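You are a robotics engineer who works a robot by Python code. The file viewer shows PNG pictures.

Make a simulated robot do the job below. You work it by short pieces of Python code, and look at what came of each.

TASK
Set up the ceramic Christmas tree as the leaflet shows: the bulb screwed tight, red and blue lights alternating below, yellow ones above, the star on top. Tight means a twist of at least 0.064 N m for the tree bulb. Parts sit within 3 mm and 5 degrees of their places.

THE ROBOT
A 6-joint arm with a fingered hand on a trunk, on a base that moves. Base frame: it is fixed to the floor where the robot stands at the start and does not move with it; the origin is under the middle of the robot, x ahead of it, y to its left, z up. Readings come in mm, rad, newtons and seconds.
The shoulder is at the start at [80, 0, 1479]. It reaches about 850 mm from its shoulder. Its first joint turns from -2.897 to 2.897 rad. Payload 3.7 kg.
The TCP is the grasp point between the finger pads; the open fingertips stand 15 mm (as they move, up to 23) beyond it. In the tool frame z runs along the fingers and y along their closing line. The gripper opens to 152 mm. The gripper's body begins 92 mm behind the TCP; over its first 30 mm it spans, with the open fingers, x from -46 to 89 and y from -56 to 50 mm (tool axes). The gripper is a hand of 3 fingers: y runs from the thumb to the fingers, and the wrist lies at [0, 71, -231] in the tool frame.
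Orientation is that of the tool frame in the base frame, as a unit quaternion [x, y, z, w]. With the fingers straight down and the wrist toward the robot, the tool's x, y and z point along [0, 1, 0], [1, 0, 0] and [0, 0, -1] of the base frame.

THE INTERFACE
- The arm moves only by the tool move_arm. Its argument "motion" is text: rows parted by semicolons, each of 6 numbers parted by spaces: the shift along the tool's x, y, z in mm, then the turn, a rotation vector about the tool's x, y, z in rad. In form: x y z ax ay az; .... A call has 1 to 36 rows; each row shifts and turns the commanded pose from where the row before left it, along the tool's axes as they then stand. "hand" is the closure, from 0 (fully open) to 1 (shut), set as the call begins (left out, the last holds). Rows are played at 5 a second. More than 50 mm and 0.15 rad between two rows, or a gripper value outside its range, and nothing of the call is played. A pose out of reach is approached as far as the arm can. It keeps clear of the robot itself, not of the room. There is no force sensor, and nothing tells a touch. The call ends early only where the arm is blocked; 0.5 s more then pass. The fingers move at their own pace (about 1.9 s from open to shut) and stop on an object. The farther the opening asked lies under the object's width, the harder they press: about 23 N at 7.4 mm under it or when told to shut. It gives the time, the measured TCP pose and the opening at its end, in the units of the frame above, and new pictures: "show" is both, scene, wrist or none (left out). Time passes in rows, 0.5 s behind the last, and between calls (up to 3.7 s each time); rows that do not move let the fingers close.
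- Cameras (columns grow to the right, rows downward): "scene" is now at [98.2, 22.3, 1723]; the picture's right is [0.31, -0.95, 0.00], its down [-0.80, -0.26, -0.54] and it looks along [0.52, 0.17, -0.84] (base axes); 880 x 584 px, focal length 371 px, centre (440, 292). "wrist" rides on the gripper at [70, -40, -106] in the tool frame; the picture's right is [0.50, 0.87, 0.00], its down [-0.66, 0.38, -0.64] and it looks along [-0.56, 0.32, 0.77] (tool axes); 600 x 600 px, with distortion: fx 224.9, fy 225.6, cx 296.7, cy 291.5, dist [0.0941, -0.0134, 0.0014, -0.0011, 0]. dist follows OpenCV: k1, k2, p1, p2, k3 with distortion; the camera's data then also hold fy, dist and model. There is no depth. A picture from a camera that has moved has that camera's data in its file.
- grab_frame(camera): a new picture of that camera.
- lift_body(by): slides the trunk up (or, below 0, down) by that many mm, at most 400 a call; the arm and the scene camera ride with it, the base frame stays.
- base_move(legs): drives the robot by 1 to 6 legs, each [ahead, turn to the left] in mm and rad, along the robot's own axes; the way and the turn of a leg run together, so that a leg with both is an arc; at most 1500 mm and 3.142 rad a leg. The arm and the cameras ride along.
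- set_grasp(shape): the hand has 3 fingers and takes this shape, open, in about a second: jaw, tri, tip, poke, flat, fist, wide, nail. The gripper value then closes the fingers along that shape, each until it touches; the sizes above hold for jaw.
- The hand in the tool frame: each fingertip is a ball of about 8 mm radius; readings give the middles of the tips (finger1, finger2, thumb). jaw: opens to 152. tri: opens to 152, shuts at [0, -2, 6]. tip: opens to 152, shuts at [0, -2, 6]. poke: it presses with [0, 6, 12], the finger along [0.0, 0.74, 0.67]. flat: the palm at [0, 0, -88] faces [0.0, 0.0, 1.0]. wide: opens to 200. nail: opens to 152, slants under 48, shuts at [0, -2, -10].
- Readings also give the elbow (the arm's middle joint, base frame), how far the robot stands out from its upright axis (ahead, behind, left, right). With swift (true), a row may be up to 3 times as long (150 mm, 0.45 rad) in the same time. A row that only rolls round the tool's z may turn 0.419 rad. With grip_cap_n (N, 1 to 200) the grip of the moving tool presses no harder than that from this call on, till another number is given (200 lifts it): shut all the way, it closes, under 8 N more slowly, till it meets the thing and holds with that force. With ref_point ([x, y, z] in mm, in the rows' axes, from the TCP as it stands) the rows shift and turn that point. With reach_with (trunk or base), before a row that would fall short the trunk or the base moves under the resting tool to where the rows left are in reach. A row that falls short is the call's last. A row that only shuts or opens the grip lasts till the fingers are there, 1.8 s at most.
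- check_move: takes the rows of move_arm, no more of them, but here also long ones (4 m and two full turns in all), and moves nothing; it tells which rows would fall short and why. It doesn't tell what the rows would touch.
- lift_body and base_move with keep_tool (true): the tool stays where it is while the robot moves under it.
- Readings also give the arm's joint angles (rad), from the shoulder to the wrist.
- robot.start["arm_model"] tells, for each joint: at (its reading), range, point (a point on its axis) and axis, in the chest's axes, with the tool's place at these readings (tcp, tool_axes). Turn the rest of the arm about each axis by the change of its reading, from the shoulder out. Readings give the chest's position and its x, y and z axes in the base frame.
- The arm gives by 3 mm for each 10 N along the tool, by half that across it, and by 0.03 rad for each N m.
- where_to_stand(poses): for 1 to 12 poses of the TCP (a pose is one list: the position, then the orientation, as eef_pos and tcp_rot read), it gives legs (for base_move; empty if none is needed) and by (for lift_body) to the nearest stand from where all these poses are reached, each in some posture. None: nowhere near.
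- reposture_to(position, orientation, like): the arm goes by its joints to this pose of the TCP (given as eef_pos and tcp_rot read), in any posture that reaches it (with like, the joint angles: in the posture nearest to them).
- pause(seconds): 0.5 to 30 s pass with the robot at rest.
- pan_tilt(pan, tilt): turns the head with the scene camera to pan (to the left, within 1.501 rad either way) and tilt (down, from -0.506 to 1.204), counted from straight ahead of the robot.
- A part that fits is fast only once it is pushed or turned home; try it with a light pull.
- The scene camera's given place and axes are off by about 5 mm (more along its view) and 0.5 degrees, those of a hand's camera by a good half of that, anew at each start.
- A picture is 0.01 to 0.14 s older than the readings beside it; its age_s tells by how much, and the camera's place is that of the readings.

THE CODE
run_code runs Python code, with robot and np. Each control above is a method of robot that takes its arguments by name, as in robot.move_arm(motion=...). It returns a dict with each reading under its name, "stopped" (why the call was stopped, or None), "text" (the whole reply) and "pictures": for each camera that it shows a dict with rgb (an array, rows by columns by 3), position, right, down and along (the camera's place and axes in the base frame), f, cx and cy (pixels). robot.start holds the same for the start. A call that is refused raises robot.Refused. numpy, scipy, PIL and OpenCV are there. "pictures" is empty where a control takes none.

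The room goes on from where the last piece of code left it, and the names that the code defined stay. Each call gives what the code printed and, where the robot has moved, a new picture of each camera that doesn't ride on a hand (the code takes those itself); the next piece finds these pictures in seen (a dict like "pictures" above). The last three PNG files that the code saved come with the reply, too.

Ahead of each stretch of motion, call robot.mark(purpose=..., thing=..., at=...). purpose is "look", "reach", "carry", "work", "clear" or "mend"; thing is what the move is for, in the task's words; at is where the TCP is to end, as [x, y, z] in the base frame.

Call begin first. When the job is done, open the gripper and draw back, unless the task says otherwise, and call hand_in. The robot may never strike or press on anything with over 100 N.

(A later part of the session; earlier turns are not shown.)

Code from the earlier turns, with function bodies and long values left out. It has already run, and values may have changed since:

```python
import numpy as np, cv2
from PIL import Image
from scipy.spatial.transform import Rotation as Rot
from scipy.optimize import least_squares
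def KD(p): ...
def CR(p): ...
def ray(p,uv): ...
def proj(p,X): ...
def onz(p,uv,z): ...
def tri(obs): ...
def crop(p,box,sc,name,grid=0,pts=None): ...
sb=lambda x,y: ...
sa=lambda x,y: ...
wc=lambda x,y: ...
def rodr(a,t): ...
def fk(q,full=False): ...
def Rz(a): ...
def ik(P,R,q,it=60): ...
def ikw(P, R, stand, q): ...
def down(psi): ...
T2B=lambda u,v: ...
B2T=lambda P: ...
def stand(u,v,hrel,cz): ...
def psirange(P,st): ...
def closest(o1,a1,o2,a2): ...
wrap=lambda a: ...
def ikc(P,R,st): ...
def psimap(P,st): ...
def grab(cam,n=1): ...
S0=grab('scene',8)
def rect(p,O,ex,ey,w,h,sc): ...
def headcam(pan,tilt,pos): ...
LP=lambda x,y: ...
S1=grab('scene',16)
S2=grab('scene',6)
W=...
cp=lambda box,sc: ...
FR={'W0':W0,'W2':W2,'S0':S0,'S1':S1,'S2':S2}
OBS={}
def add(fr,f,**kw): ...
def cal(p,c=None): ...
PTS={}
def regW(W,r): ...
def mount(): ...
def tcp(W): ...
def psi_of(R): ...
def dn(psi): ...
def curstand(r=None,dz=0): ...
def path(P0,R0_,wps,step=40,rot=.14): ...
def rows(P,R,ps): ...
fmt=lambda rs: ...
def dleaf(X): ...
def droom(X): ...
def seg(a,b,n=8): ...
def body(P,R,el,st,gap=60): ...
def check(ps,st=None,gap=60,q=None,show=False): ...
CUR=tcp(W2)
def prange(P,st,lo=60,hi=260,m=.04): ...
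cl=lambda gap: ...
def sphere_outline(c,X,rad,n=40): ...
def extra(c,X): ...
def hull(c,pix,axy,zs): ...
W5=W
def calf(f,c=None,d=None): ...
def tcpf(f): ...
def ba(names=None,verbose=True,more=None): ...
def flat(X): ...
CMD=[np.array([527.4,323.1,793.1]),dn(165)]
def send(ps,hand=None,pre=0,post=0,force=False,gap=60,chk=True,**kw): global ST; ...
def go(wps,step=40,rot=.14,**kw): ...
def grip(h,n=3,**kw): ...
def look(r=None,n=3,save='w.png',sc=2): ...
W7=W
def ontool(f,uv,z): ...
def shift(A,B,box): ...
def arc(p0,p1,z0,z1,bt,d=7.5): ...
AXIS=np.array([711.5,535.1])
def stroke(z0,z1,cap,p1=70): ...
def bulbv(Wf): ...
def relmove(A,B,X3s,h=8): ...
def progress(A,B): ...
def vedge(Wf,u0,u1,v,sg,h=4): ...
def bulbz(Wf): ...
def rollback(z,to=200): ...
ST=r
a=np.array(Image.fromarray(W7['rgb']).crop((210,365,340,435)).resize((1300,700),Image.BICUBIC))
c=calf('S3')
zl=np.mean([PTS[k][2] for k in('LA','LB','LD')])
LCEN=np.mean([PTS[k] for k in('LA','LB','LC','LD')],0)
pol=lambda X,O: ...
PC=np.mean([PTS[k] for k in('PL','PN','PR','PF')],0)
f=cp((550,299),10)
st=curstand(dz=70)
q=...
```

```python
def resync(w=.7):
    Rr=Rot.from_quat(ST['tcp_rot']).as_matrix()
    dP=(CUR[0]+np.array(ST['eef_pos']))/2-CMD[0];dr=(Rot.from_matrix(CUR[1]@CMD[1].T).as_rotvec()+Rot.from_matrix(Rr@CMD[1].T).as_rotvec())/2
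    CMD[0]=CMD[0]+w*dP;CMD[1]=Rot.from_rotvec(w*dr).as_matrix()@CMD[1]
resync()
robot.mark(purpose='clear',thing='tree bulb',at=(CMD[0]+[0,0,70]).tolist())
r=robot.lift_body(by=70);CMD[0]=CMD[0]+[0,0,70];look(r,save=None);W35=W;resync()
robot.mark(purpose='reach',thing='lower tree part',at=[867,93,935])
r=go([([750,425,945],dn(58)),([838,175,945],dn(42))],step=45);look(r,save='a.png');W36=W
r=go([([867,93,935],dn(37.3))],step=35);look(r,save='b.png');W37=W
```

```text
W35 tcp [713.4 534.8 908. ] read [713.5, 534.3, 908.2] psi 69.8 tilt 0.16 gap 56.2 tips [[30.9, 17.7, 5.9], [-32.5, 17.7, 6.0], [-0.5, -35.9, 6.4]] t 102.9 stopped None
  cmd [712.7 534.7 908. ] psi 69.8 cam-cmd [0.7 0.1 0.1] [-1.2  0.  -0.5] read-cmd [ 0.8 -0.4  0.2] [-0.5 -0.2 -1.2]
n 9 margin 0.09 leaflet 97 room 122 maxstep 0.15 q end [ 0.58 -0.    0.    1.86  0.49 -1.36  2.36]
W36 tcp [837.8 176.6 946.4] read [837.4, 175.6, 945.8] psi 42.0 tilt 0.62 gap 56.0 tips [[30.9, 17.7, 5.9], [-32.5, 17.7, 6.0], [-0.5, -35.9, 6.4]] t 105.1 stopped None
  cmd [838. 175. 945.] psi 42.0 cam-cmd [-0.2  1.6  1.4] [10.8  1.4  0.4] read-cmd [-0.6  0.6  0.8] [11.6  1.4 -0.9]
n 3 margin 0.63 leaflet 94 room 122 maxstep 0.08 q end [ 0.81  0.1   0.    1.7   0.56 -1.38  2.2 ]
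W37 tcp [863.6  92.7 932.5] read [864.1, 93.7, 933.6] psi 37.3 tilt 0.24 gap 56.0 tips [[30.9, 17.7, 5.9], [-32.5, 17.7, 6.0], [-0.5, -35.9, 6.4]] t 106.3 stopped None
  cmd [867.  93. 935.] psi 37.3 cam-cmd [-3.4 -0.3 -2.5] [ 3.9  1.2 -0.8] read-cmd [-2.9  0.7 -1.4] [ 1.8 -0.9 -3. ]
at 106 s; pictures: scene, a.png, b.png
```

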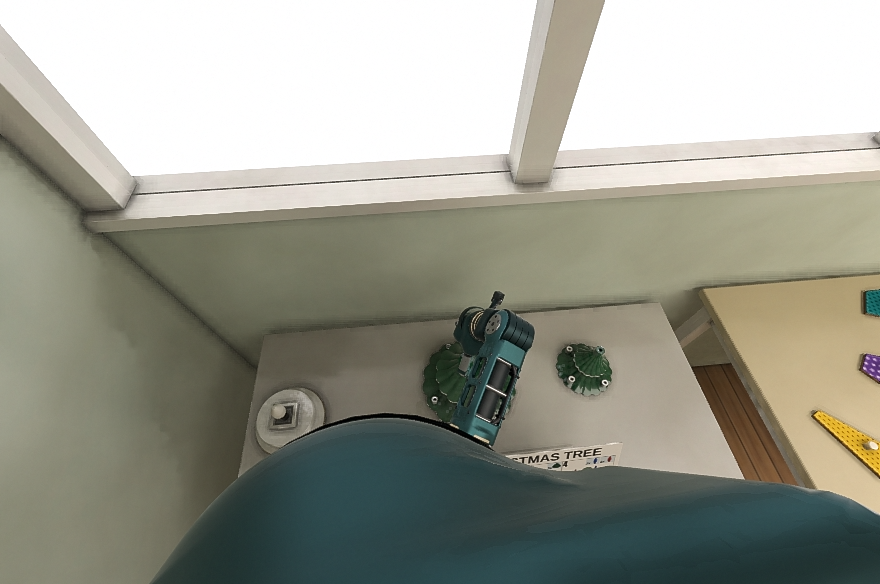

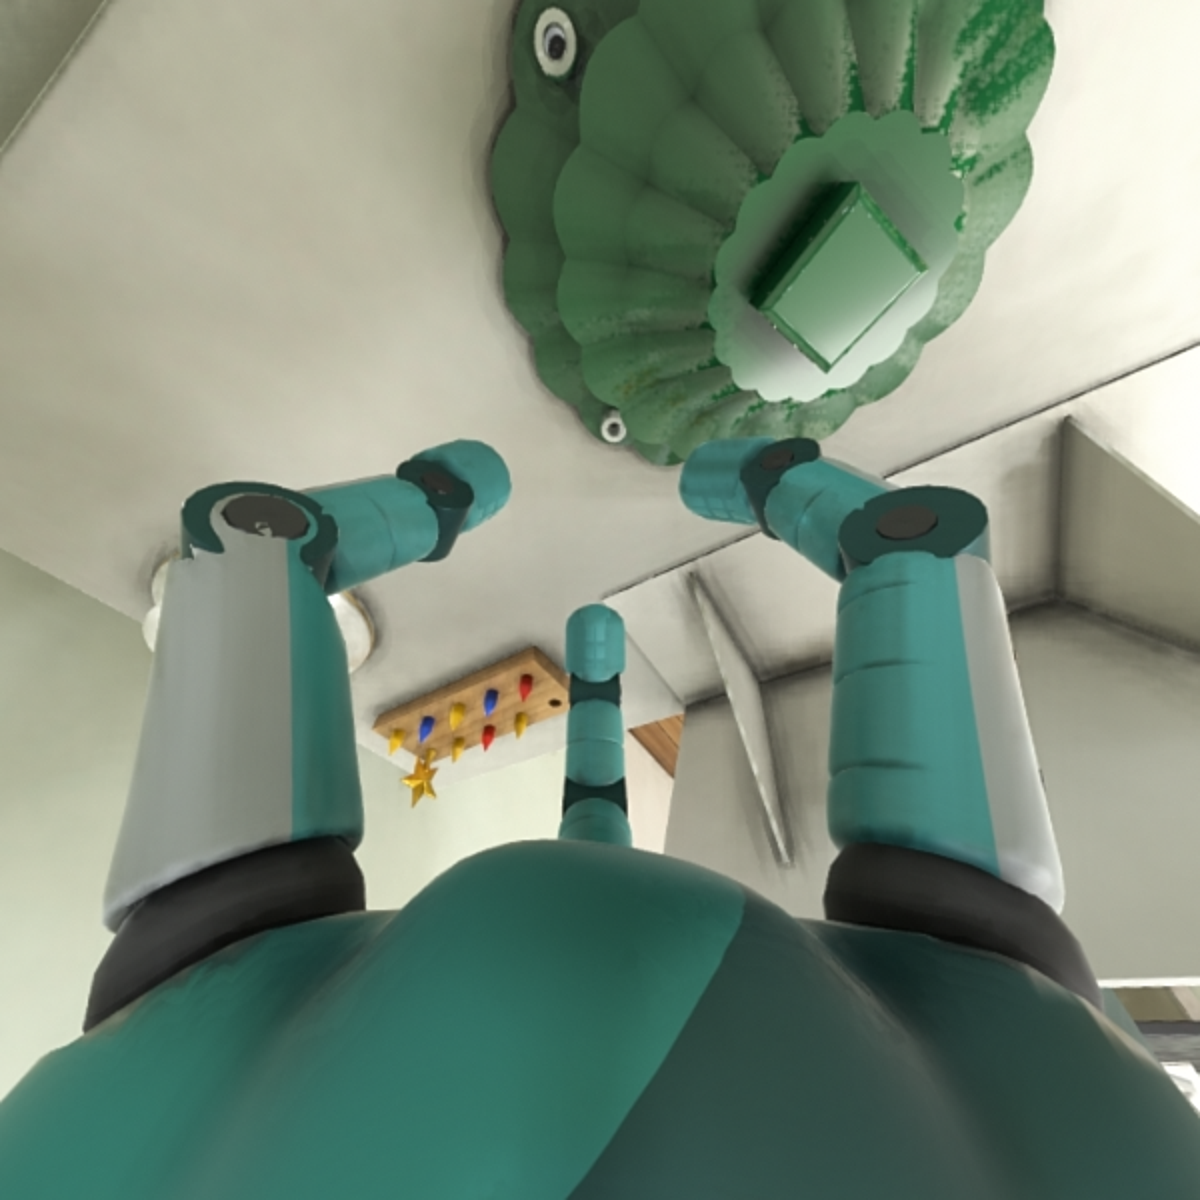

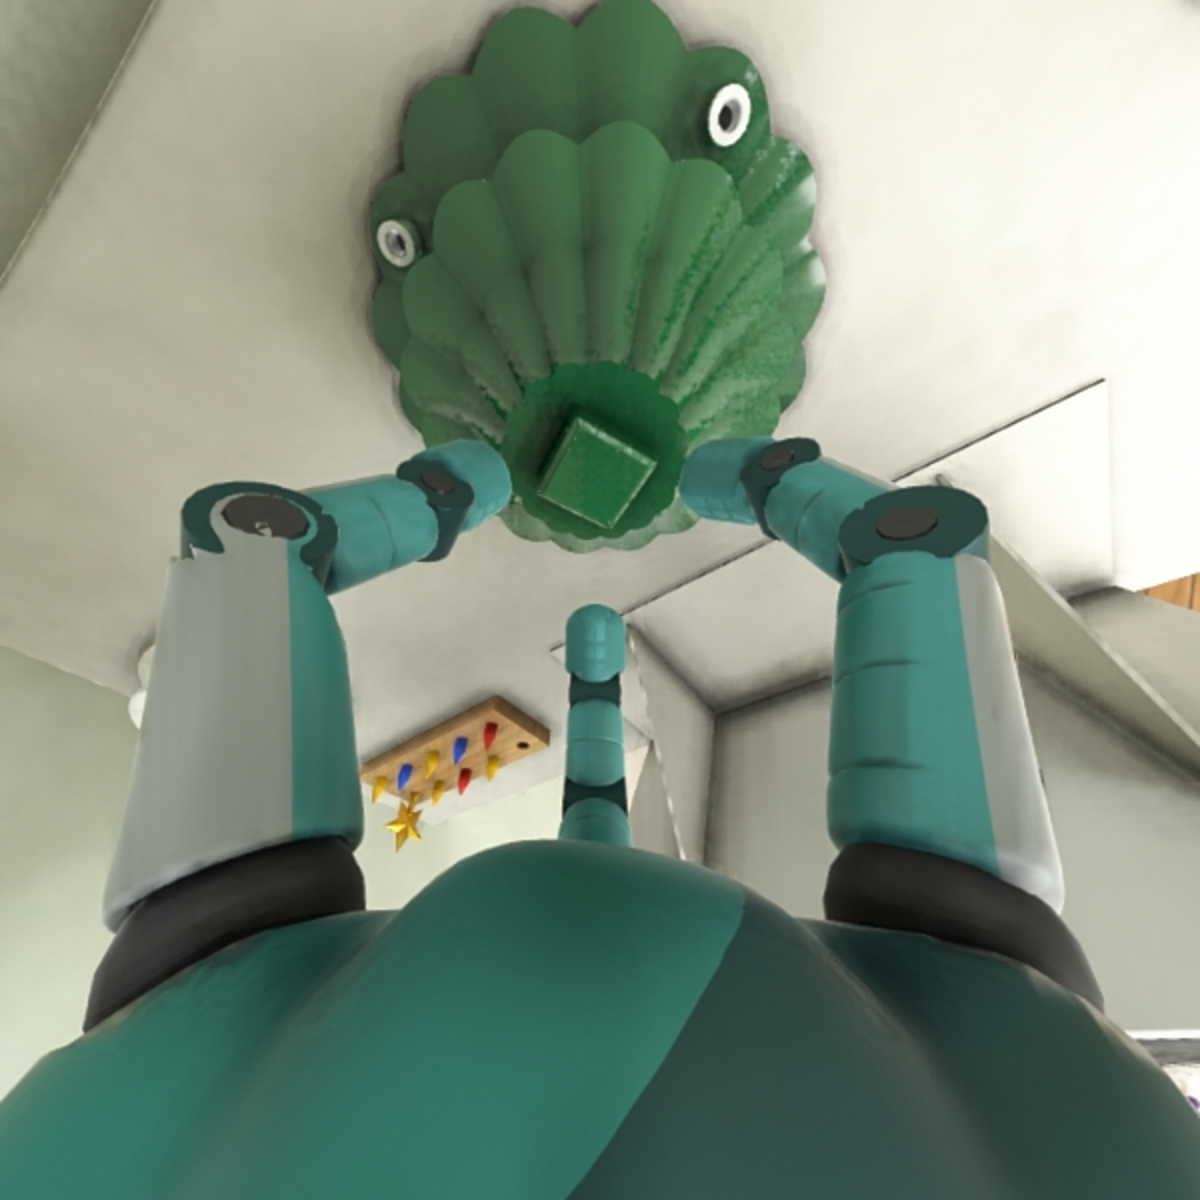

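```python
gam=lambda p,g=.7:(np.clip(p['rgb'].astype(float)/255,0,1)**g*255).astype(np.uint8)
crop(gam(W36),(345,50,495,210),7,'a.png',grid=10)
crop(gam(W37),(240,170,360,290),9,'b.png',grid=10)
im=np.zeros((600,1400,3),np.uint8)
def tile(lst,name,h=20,sc=8,g=.8):
    out=[]
    for Wf,(u,v) in lst:
        u,v=int(round(u)),int(round(v));rgb=np.pad(gam(Wf,g),((h,h),(h,h),(0,0)))
        a=np.array(Image.fromarray(rgb[v:v+2*h+1,u:u+2*h+1]).resize(((2*h+1)*sc,)*2,Image.BICUBIC)).copy();cv2.putText(a,'%s %d,%d'%(Wf['name'],u,v),(3,14),0,.5,(255,0,255),1);out.append(a)
    n=4;out+=[out[0]*0]*(-len(out)%n);Image.fromarray(np.vstack([np.hstack(out[i:i+n]) for i in range(0,len(out),n)])).save(name)
def holder(Wf,uv,h=None,dbg=False):
    # ellipse through the outer edge of a holder's bright top ring
    rgb=Wf['rgb'].astype(np.float32);m=rgb.min(2);h=h or 20;s=8;u,v=int(round(uv[0])),int(round(uv[1]))
    a=cv2.resize(np.pad(m,h)[v:v+2*h+1,u:u+2*h+1],None,fx=s,fy=s,interpolation=cv2.INTER_CUBIC)
    hi=np.percentile(a[h*s//2:3*h*s//2,h*s//2:3*h*s//2],95);lo=np.percentile(a,25);b=(a>(hi*.6+lo*.4)).astype(np.uint8)
    cs,_=cv2.findContours(b,cv2.RETR_EXTERNAL,cv2.CHAIN_APPROX_NONE);ctr=((h+.5)*s,(h+.5)*s)
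    c=max(cs,key=lambda c:cv2.pointPolygonTest(cv2.convexHull(c),ctr,True));c=cv2.convexHull(c) if len(cv2.convexHull(c))>8 else c
    return (c[:,0,:]+.5)/s-.5+[u-h,v-h]
def circ(cam,pix,z):
    X=np.array([onz(cam,p,z)[:2] for p in pix]);s=least_squares(lambda x:np.hypot(*(X-x[:2]).T)-x[2],np.r_[X.mean(0),7],loss='cauchy',f_scale=.2);return s.x,np.median(np.abs(s.fun))
for Wf,k in((W36,'LD'),(W36,'LA'),(W37,'LD'),(W37,'LC')):
    c=calf(Wf);x,e=circ(c,holder(Wf,proj(c,PTS[k]),h=24 if k!='LA' else 10),770.7);print(Wf['name'],k,x,e,PTS[k]);OBS[k][Wf['name']]=tuple(proj(c,[x[0],x[1],770.7]))
tile([(Wf,OBS[k][Wf['name']]) for Wf,k in((W36,'LD'),(W36,'LA'),(W37,'LD'),(W37,'LC'))],'c.png')
```

```text
W36 LD [951.914 158.202   7.809] 0.0467770108286123 [951.053 159.182 771.496]
W36 LA [801.999 177.663   7.736] 0.06530446060573336 [802.073 177.486 769.745]
W37 LD [950.404 156.852   7.712] 0.10985177799673318 [951.053 159.182 771.496]
W37 LC [930.66    7.309   7.925] 0.03514151936406851 [931.278   6.096 770.67 ]
at 106 s; pictures: a.png, b.png, c.png
```

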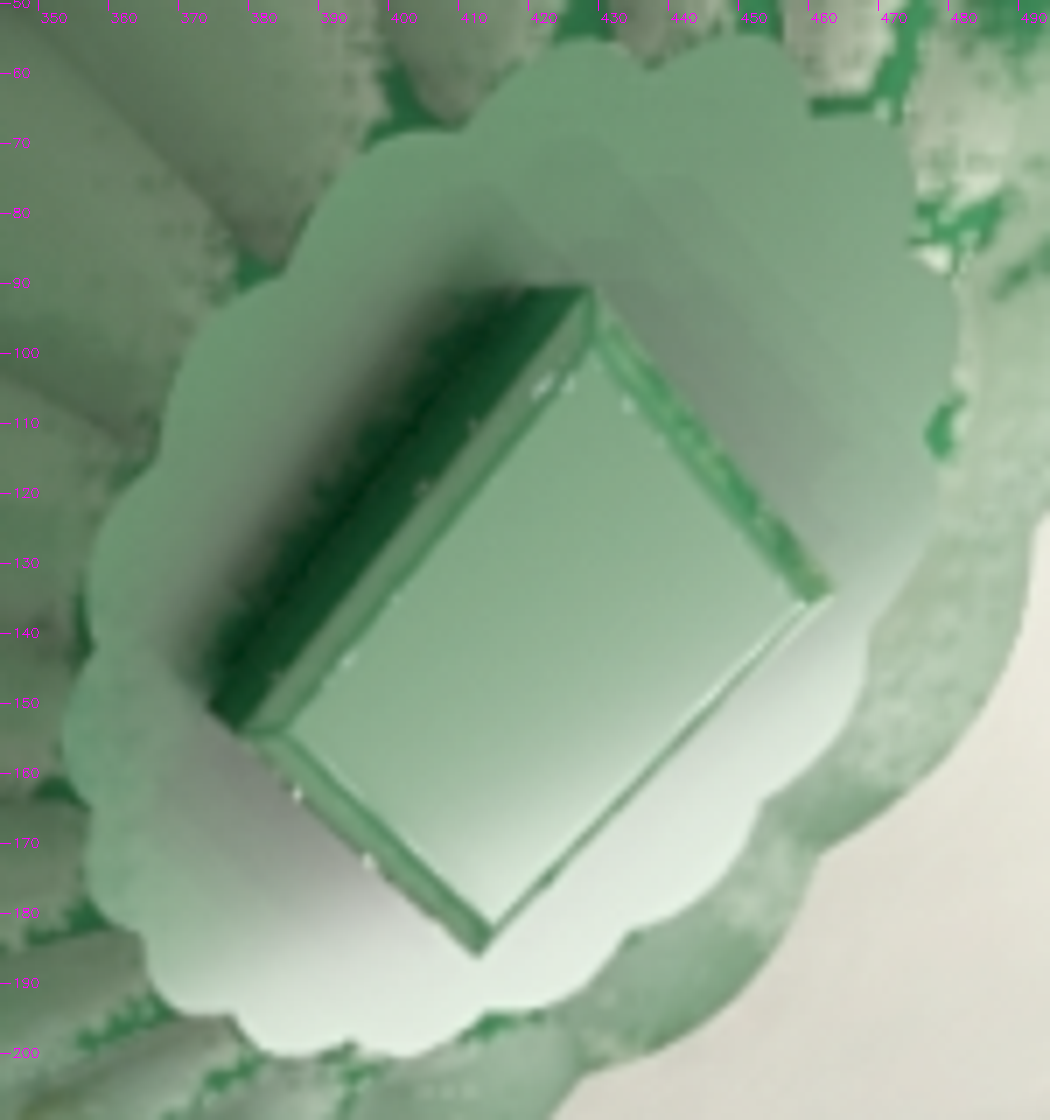

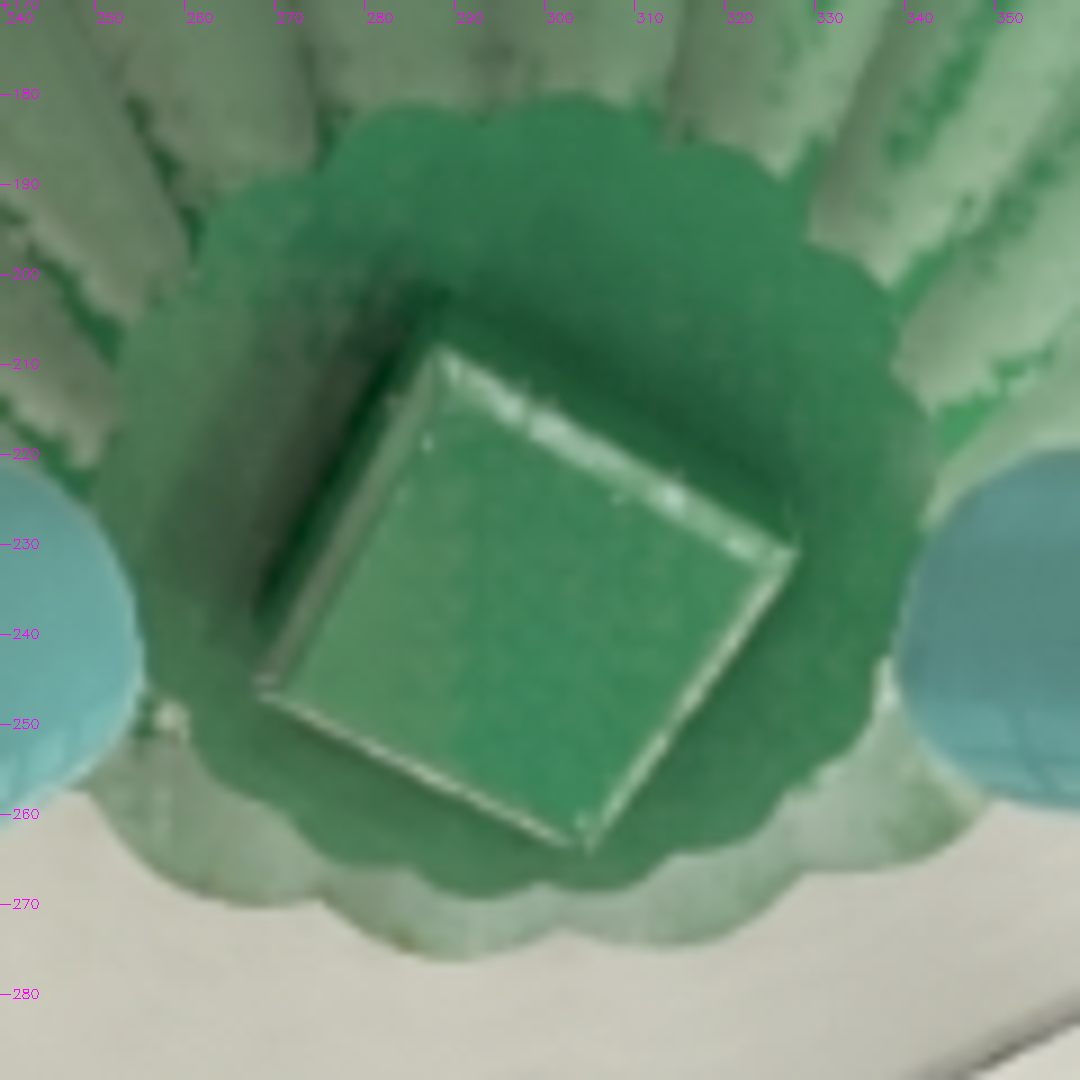

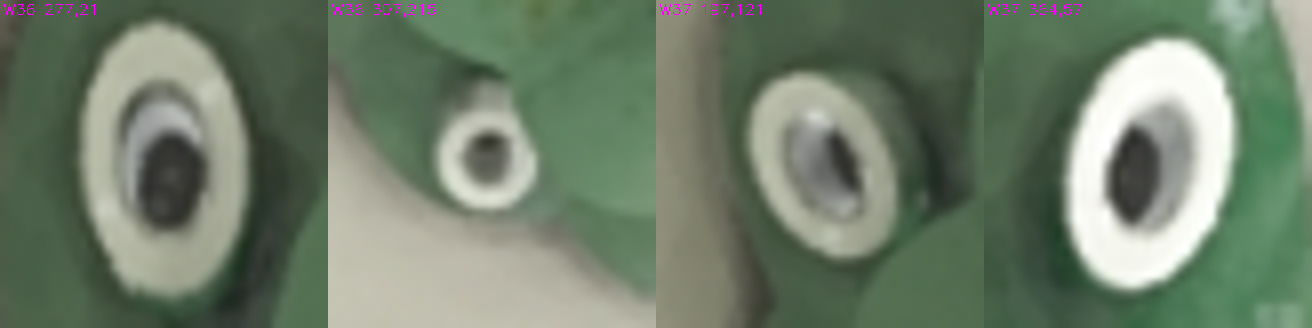

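```python
add('W36',cp((345,50),7),pF=(590,287),pR=(832,593),pN=(478,955),pL=(240,733))
add('W37',cp((240,170),9),pF=(437,343),pR=(800,550),pN=(588,858),pL=(256,688))
for k in('PL','PN','PR','PF'): OBS.pop(k)
def flat2(X):
    a=np.array([X[k][2] for k in('pF','pR','pN','pL')]);b=np.array([X[k][2] for k in('LA','LB','LC','LD')])
    return np.r_[flat(X),(a-a.mean())/.2,(b-b.mean())/.2,(np.mean([X[k][:2] for k in('pF','pR','pN','pL')],0)-np.mean([X[k][:2] for k in('LA','LB','LC','LD')],0))/.3]
SR=.0025
ba(more=flat2,verbose=['pF','pR','pN','pL','LA','LB','LC','LD','sock','UT','tNL','tNLb','qNL'])
PC=np.mean([PTS[k] for k in('pF','pR','pN','pL')],0);LCEN=np.mean([PTS[k] for k in('LA','LB','LC','LD')],0)
print(PC,[pol(PTS[k],PC) for k in('pF','pR','pN','pL')],LCEN,[pol(PTS[k],LCEN) for k in('LA','LB','LC','LD')])
c=calf('W36');f=cp((345,50),7)
def onvert(c,uv,X):
    o,d=ray(c,uv);t=(X[:2]-o[:2])@d[:2]/(d[:2]@d[:2]);return o+t*d
print('peg foot',onvert(c,f(208,706),PTS['pL']),onvert(c,f(525,287),PTS['pF']))
print([ (z,[pol(onz(c,f(*p),z),PC) for p in((595,350),(808,608),(492,930),(289,732))]) for z in PC[2]+np.array([1,2,3])])
for z in(878,880,882,884): print(z,[pol(onz(c,f(*p),z),PC)[0] for p in((590,38),(750,38),(960,320),(865,690),(290,1056),(65,740),(90,560),(380,140))])
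P,R=tcpf('W37');print(P,R.T@(PC-P))
```

```text
W [-0.164  2.765  2.018] [ 0.101 -1.847 -0.873] sd [0.102 1.898 2.023] [1.776 0.947 1.828]
S [ 0.349 -0.853  1.934] [-1.574 -1.319 -4.8  ]
{'W2': (0.17, [0.2, -0.0, 0.1]), 'W0': (0.18, [0.2, 0.3, -0.1]), 'W3': (0.21, [0.0, -0.4, 0.4]), 'W7': (0.16, [-0.0, 0.6, 0.4]), 'S1': (0.37, [0.0, -0.0, 0.0]), 'W4': (0.34, [-0.6, -0.3, -0.4]), 'W5': (0.2, [-0.1, -0.3, -0.7]), 'S2': (0.17, [0.0, 0.0, 0.0]), 'S3': (0.25, [-0.0, 0.0, -0.0]), 'S0': (0.06, [-0.0, 0.0, -0.0]), 'W36': (0.12, [-0.4, -0.2, 0.2]), 'W37': (0.21, [0.6, 0.4, -0.0])}
big []
tNL [457.8 520.9 761.5] [0.6 0.7 2.8]
tNLb [457.5 520.5 743.9] [0.7 0.7 2.8]
qNL [685.5 551.2 801. ] [0.6 0.8 2.8]
sock [711.4 534.5 810.9] [0.7 0.8 2.8]
LA [801.3 177.5 770.2] [0.7 0.7 2.9]
LB [781.5  27.9 770.2] [0.9 0.9 2.9]
LC [931.3   7.4 770.2] [1.  0.9 2.9]
LD [951.6 157.7 770.3] [0.9 0.7 2.9]
UT [ 943.3 -221.7  866.2] [3.5 2.3 5.4]
pF [888.8  89.6 892. ] [0.8 0.6 2.8]
pR [863.3  70.4 891.9] [0.8 0.6 2.8]
pN [844.2  95.5 892. ] [0.8 0.6 2.8]
pL [869.3 114.8 891.9] [0.7 0.5 2.8]
[866.405  92.582 891.948] [(22.6, 352.5), (22.4, 262.1), (22.4, 172.5), (22.4, 82.5)] [866.445  92.646 770.214] [(107.0, 127.5), (106.8, 217.3), (107.1, 307.3), (107.2, 37.4)]
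peg foot [869.366 114.737 879.817] [888.874  89.593 879.697]
[(np.float64(892.9478365372744), [(19.1, 350.3), (20.4, 260.7), (20.0, 173.9), (18.7, 84.0)]), (np.float64(893.9478365372744), [(19.2, 351.5), (19.8, 261.3), (19.7, 172.7), (19.0, 83.2)]), (np.float64(894.9478365372744), [(19.3, 352.7), (19.3, 261.9), (19.3, 171.5), (19.3, 82.5)])]
878 [35.3, 35.4, 36.3, 36.8, 35.7, 34.8, 35.0, 35.1]
880 [35.2, 35.1, 35.3, 35.5, 35.2, 35.1, 35.4, 35.4]
882 [35.2, 34.9, 34.4, 34.3, 34.6, 35.5, 35.8, 35.6]
884 [35.2, 34.6, 33.5, 33.0, 34.1, 35.8, 36.3, 35.9]
[864.353  93.231 932.421] [ 1.902 -1.136 40.469]
at 106 s; pictures: none, as the robot has not moved
```

```python
resync(.85)
_look2=look
def look(*a,**k):
    W=_look2(*a,**k);W['st']={k:v for k,v in ST.items() if k!='pictures'};return W
robot.mark(purpose='reach',thing='lower tree part',at=[866.4,92.6,895])
R=dn(37.4)
r=go([([866.0,92.4,915],R),([866.0,92.4,898],R,9)],hand=cl(50));look(r,save=None);W38=W
c=calf(W38);crop(gam(W38),(210,190,390,350),6,'a.png',grid=10,pts=proj(c,[PTS[k] for k in('pF','pR','pN','pL')]))
```

```text
n 3 margin 0.69 leaflet 93 room 131 maxstep 0.07 q end [ 0.81  0.1   0.    1.56  0.58 -1.26  2.12]
W38 tcp [866.9  91.4 898.4] read [866.1, 91.3, 899.1] psi 37.2 tilt 0.11 gap 48.7 tips [[27.9, 15.7, 5.9], [-29.9, 17.1, 6.7], [-0.2, -32.8, 6.5]] t 107.3 stopped None
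  cmd [866.   92.4 898. ] psi 37.4 cam-cmd [ 0.9 -1.   0.4] [ 1.9  0.1 -2.7] read-cmd [ 0.1 -1.1  1.1] [ 1.8 -0.9 -4.8]
at 107 s; pictures: scene, a.png
```

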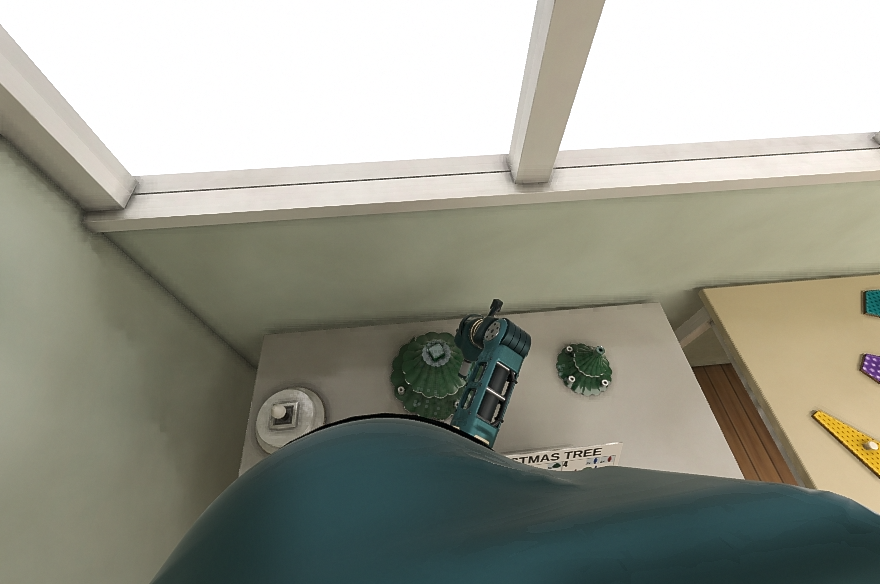

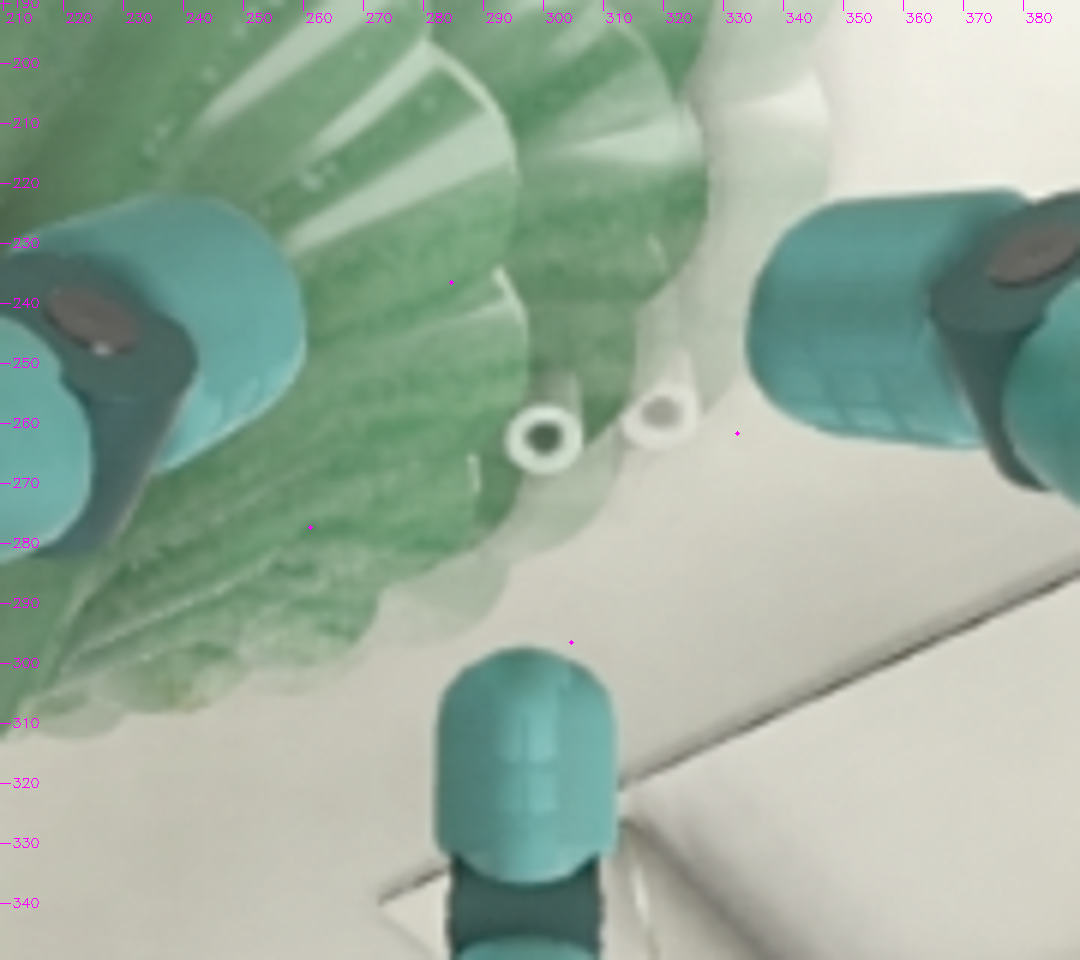

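```python
print(ST['text'])
look(save='a.png');W39=W
S4=grab('scene',6);S4['name']='S4';FR['S4']=S4
crop(S4,(370,280,550,440),7,'b.png',grid=10)
```

```text
time: 107.3
eef_pos: [866.1, 91.3, 899.1]
tcp_rot: [0.895, -0.445, 0.0, -0.001]
finger_gap: 48.7
shape: jaw
fingertips: [[27.9, 15.7, 5.9], [-29.9, 17.1, 6.7], [-0.2, -32.8, 6.5]]
joint angles: [0.813, 0.103, 0.0, 1.559, 0.585, -1.269, 2.122]
elbow: [560.8, 126.3, 1141.8]
joints allow a turn about the tool's z of: [0.698, -1.396]
trunk travel left (down, up): [-840.0, 0.0]
robot x, y, heading: [420.7, 109.0, 0.508]
stands out: [454.0, 268.0, 304.0, 322.0]
chest position: [422.7, 109.2, 1477.5]
chest axes: [[0.8736, 0.4867, 0.0001], [-0.4867, 0.8736, 0.0001], [0.0, -0.0001, 1.0]]
head pan, tilt: [-0.398, 0.998]
W39 tcp [866.9  91.4 898.4] read [866.1, 91.3, 899.1] psi 37.2 tilt 0.11 gap 48.7 tips [[27.9, 15.7, 5.9], [-29.9, 17.1, 6.7], [-0.2, -32.8, 6.5]] t 107.3 stopped None
  cmd [866.   92.4 898. ] psi 37.4 cam-cmd [ 0.9 -1.   0.4] [ 1.9  0.1 -2.8] read-cmd [ 0.1 -1.1  1.1] [ 1.8 -0.9 -4.8]
at 107 s; pictures: a.png, b.png
```

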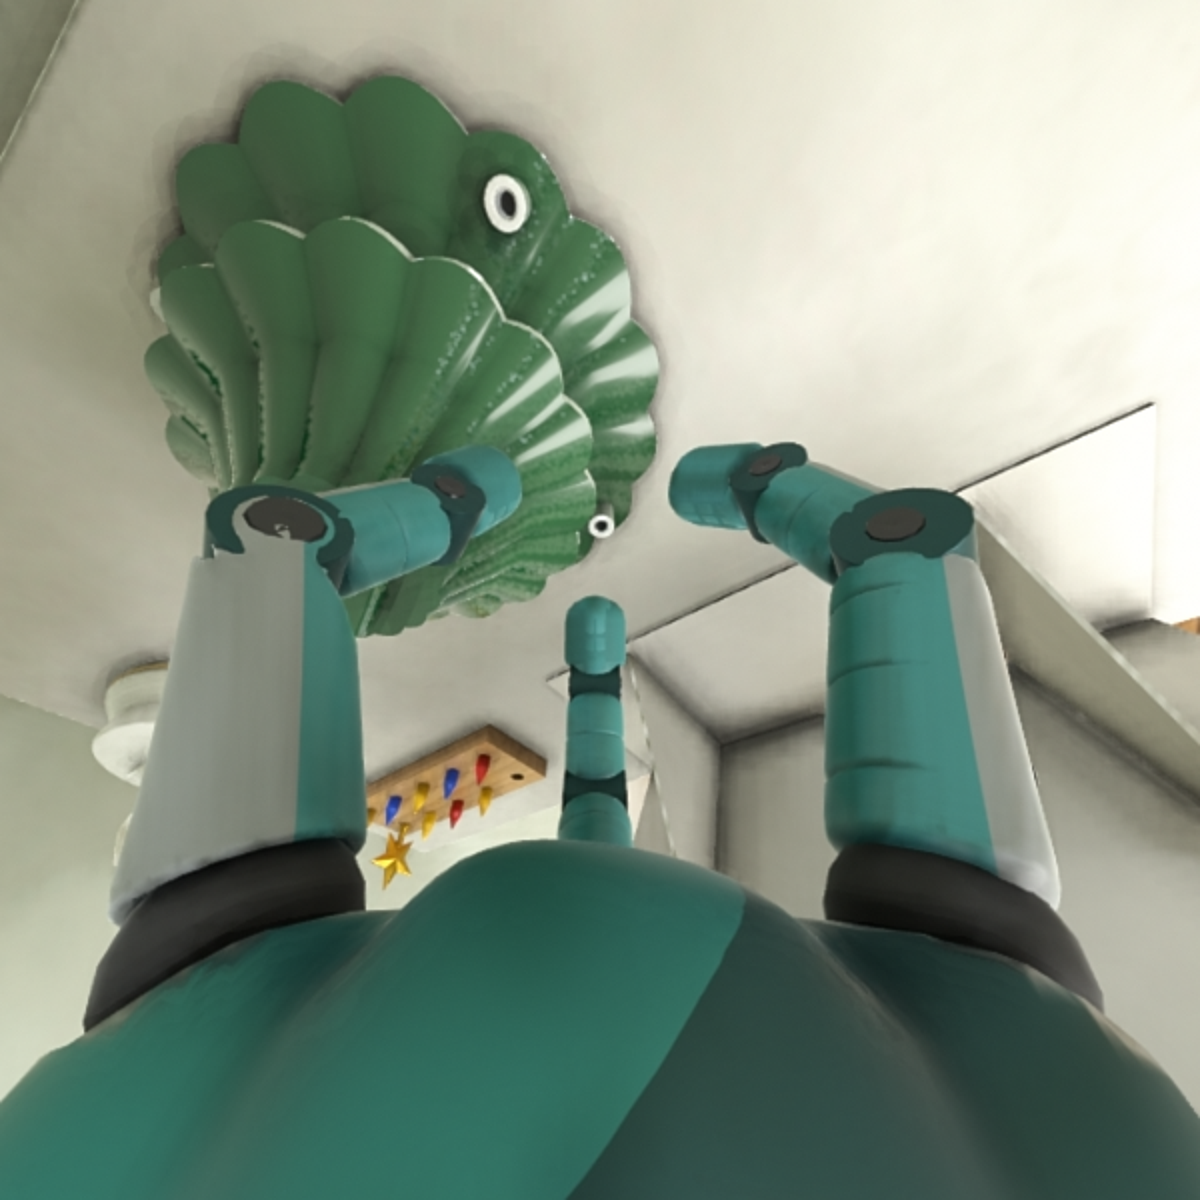

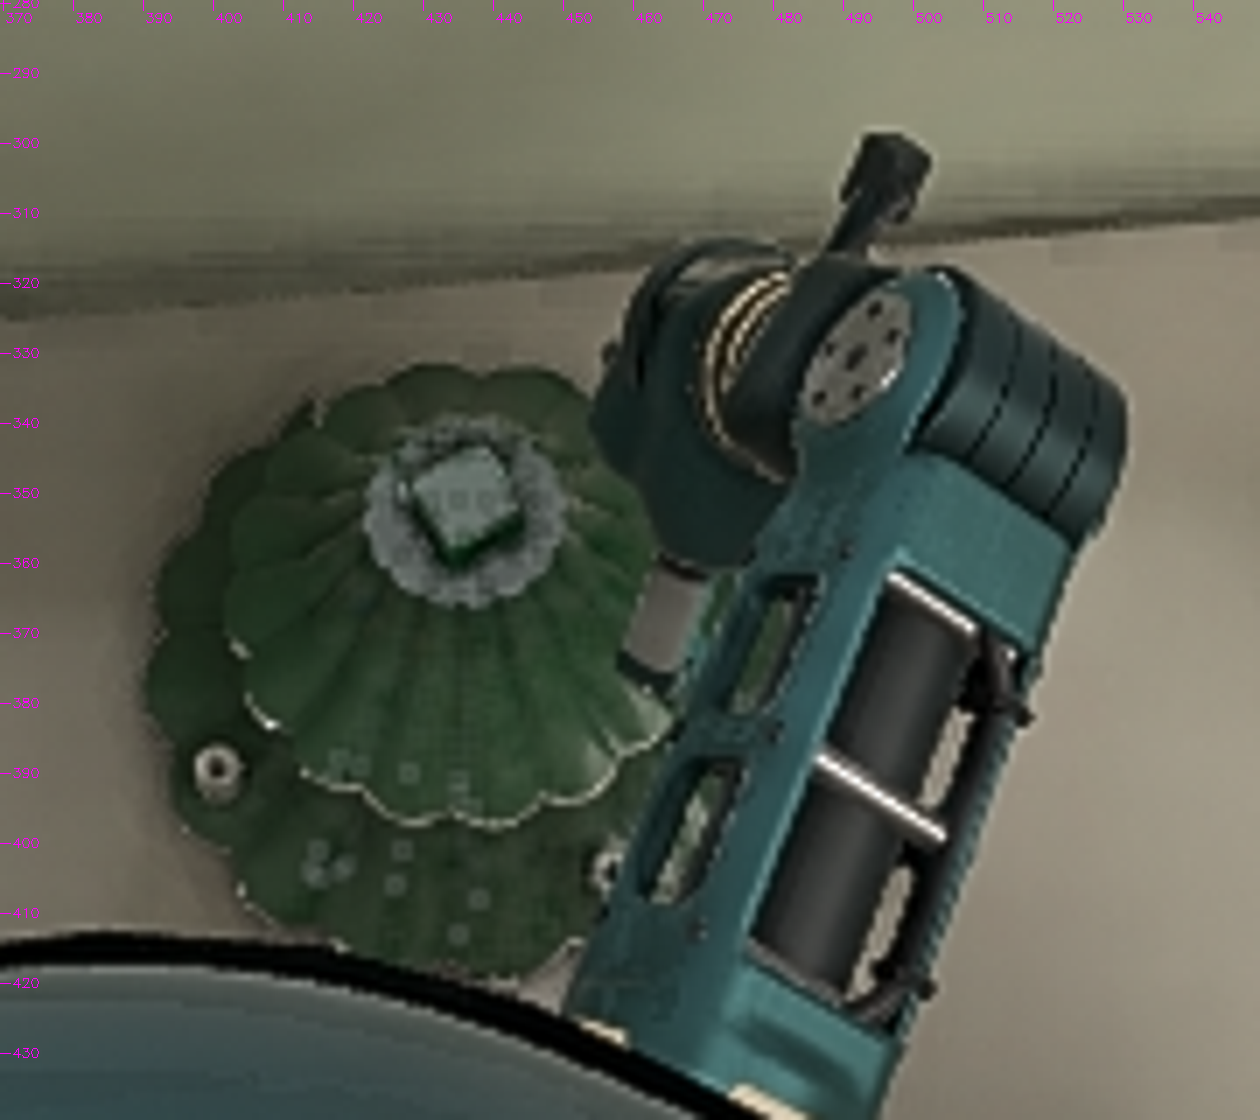

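```python
c=calf(W39)
xC,e1=circ(c,holder(W39,(253,101),h=24),770.2);xB,e2=circ(c,holder(W39,(300.5,262),h=10),770.2);print(xC,e1,xB,e2)
def fit4(obs,rad):
    # obs: {k:(x,y)} k=quadrant index (CCW); returns centre and azimuth of index 0
    f=lambda x:np.ravel([x[:2]+rad*np.array([np.cos(x[2]+k*np.pi/2),np.sin(x[2]+k*np.pi/2)])-np.array(p[:2]) for k,p in obs.items()])
    k0=list(obs)[0];best=min((least_squares(f,np.r_[np.array(obs[k0][:2])-rad*np.array([np.cos(a+k0*np.pi/2),np.sin(a+k0*np.pi/2)]),a]) for a in np.arange(0,6.3,1.)),key=lambda s:s.cost)
    return best.x[:2],np.degrees(best.x[2])%360,best.fun.round(2)
print(fit4({3:xC,2:xB},107))
cs=calf(S4);f=cp((370,280),7);print(onz(cs,f(217,769),770.2),onz(cs,f(468,496),894))
```

```text
[945.81   96.064   7.998] 0.09734441238329783 [796.344 116.56    8.128] 0.08540198436029822
(array([881.356, 181.271]), np.float64(37.191839387701975), array([ 0.23, -0.03, -0.23,  0.03]))
[816.145 267.721 770.2  ] [881.571 180.854 894.   ]
at 107 s; pictures: none, as the robot has not moved
```

```python
resync(.6)
PC=np.array([881.4,181.3,892]);R=dn(37.2)
robot.mark(purpose='mend',thing='lower tree part',at=[881.4,181.3,916])
r=go([([868,100,925],R),([881,178,925],R),([881.2,181.2,916],R)]);look(r,save=None);W40=W
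c=calf(W40);pc=lambda ctr,az,z=892,rr=22.45:np.array([[ctr[0]+rr*np.cos(np.radians(az+45+90*k)),ctr[1]+rr*np.sin(np.radians(az+45+90*k)),z] for k in range(4)])
crop(gam(W40),(210,180,390,340),6,'a.png',grid=10,pts=proj(c,pc(PC,37.2)))
```

```text
n 4 margin 0.59 leaflet 93 room 98 maxstep 0.12 q end [ 0.54  0.1   0.    1.63  0.45 -1.18  2.41]
W40 tcp [881.6 181.3 916.7] read [880.9, 180.9, 915.6] psi 37.2 tilt 0.14 gap 48.6 tips [[27.9, 15.7, 5.9], [-29.9, 17.1, 6.7], [-0.2, -32.8, 6.5]] t 108.7 stopped None
  cmd [881.2 181.2 916. ] psi 37.2 cam-cmd [0.4 0.1 0.7] [ 2.4  0.5 -0.5] read-cmd [-0.3 -0.3 -0.4] [ 0.   0.  -1.3]
at 109 s; pictures: scene, a.png
```

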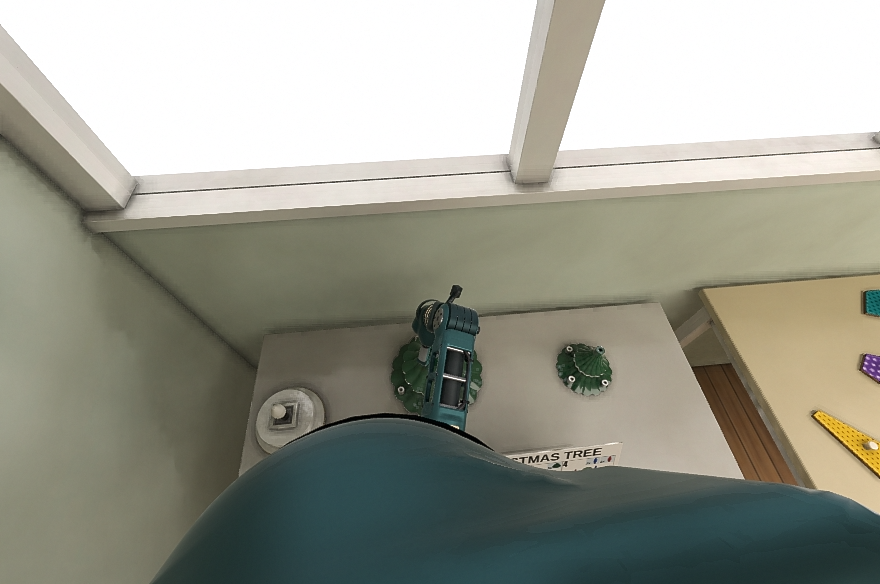

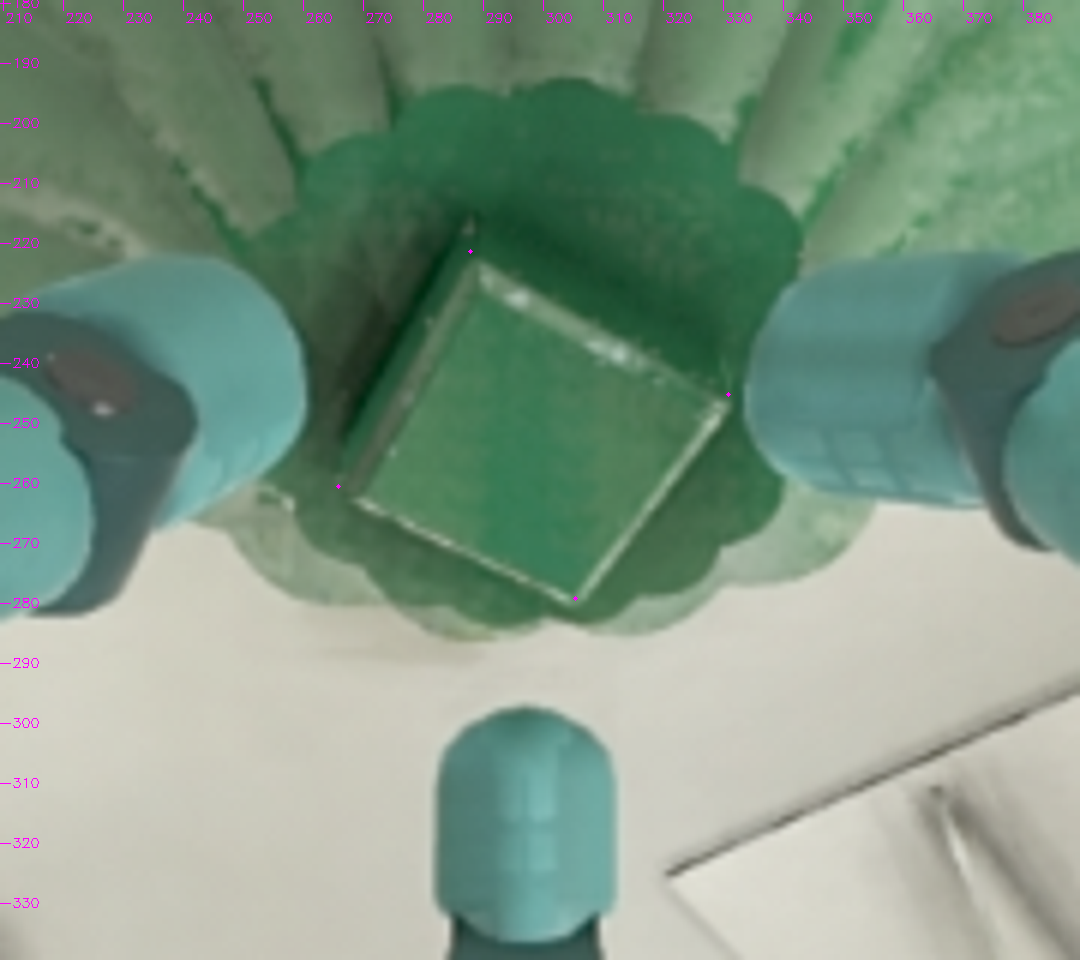

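```python
robot.mark(purpose='reach',thing='lower tree part',at=[880.8,181.2,893])
r=go([([880.7,181.2,904],R,12),([880.7,181.2,893.5],R,5)]);look(r,save=None);W41=W
c=calf(W41);crop(gam(W41),(210,190,390,350),6,'a.png',grid=10,pts=proj(c,pc(PC,37.2)))
```

```text
n 5 margin 0.60 leaflet 91 room 99 maxstep 0.02 q end [ 0.53  0.1   0.    1.54  0.47 -1.11  2.37]
W41 tcp [883.4 182.4 896.7] read [883.5, 181.6, 895.7] psi 37.2 tilt 0.17 gap 48.6 tips [[27.9, 15.7, 5.9], [-29.7, 16.5, 6.6], [-0.2, -32.8, 6.5]] t 109.9 stopped None
  cmd [880.7 181.2 893.5] psi 37.2 cam-cmd [2.7 1.2 3.2] [ 2.6  1.4 -0.1] read-cmd [2.8 0.4 2.2] [ 4.5  0.  -1.3]
at 110 s; pictures: scene, a.png
```

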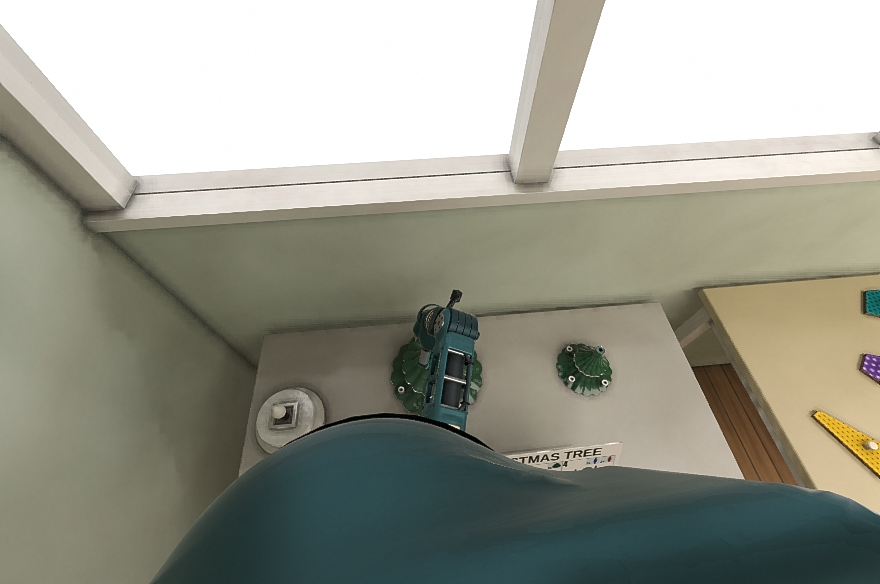

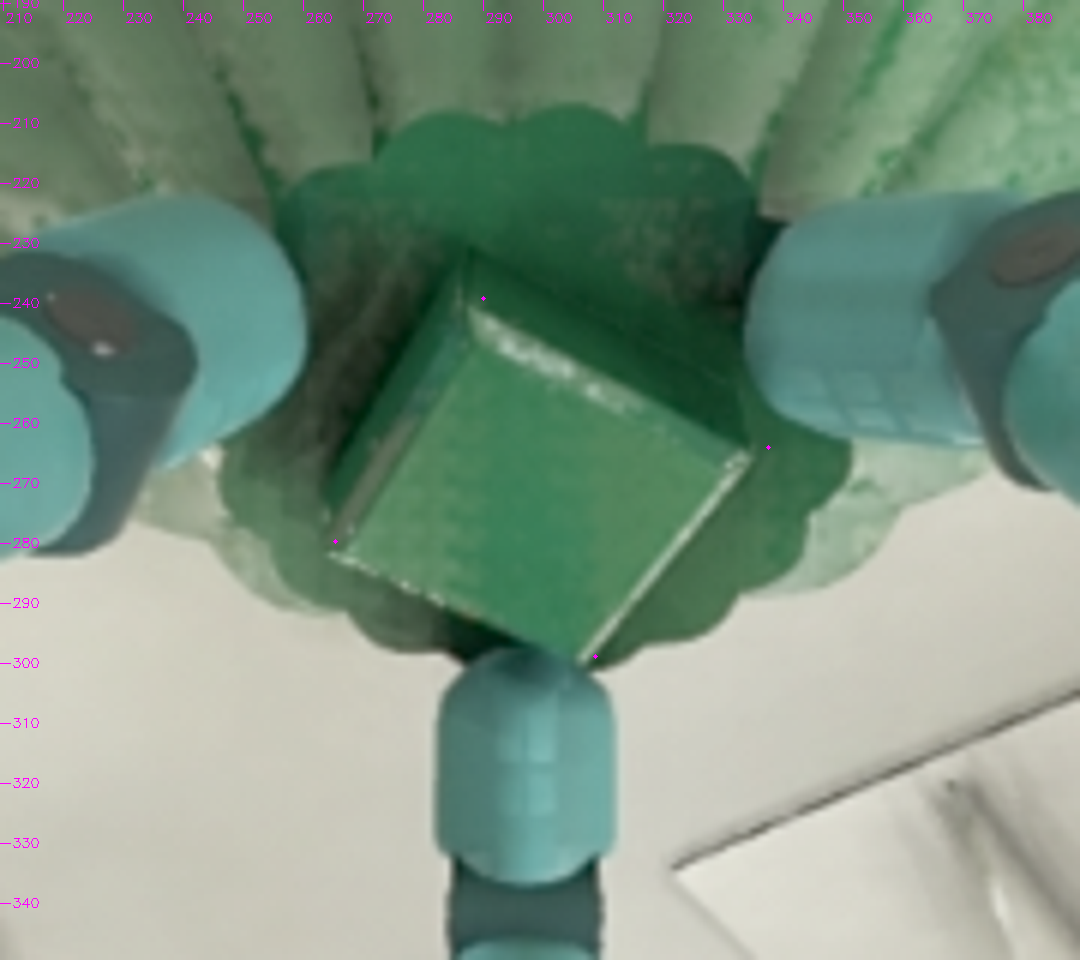

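```python
def pegpose(Wf,pix,z):
    c=calf(Wf);X=np.array([onz(c,p,z) for p in pix]);return fit4({k:X[k] for k in range(len(pix))},22.45)
f=cp((210,190),6);print(pegpose(W41,[f(468,308),f(327,553),f(580,668),f(753,457)],892))
r=go([(CMD[0]+[-1.5,0.8,-2.2],R)]);look(r,save=None);W42=W
print(shift(W41,W42,(280,232,325,262)),shift(W41,W42,(316,326,336,342)))
c=calf(W42);crop(gam(W42),(210,190,390,350),6,'a.png',grid=10,pts=proj(c,pc(PC,37.2)))
```

```text
(array([880.647, 183.031]), np.float64(352.1920734704084), array([-0.33,  0.08,  0.29,  0.29,  0.24, -0.46, -0.2 ,  0.1 ]))
n 1 margin 0.64 leaflet 91 room 100 maxstep 0.02 q end [ 0.54  0.1   0.    1.53  0.47 -1.1   2.36]
W42 tcp [881.9 181.6 895.5] read [881.5, 182.1, 895.0] psi 37.2 tilt 0.28 gap 48.9 tips [[27.9, 15.7, 5.9], [-28.5, 16.0, 5.7], [-0.2, -32.8, 6.5]] t 110.4 stopped None
  cmd [879.2 182.  891.3] psi 37.2 cam-cmd [ 2.7 -0.4  4.2] [ 4.7  1.  -0.2] read-cmd [2.3 0.1 3.7] [ 1.8 -0.9 -1.3]
(array([ 0.32, -1.08]), 0.967) (array([ 0.08, -0.08]), 0.995)
at 110 s; pictures: scene, a.png
```

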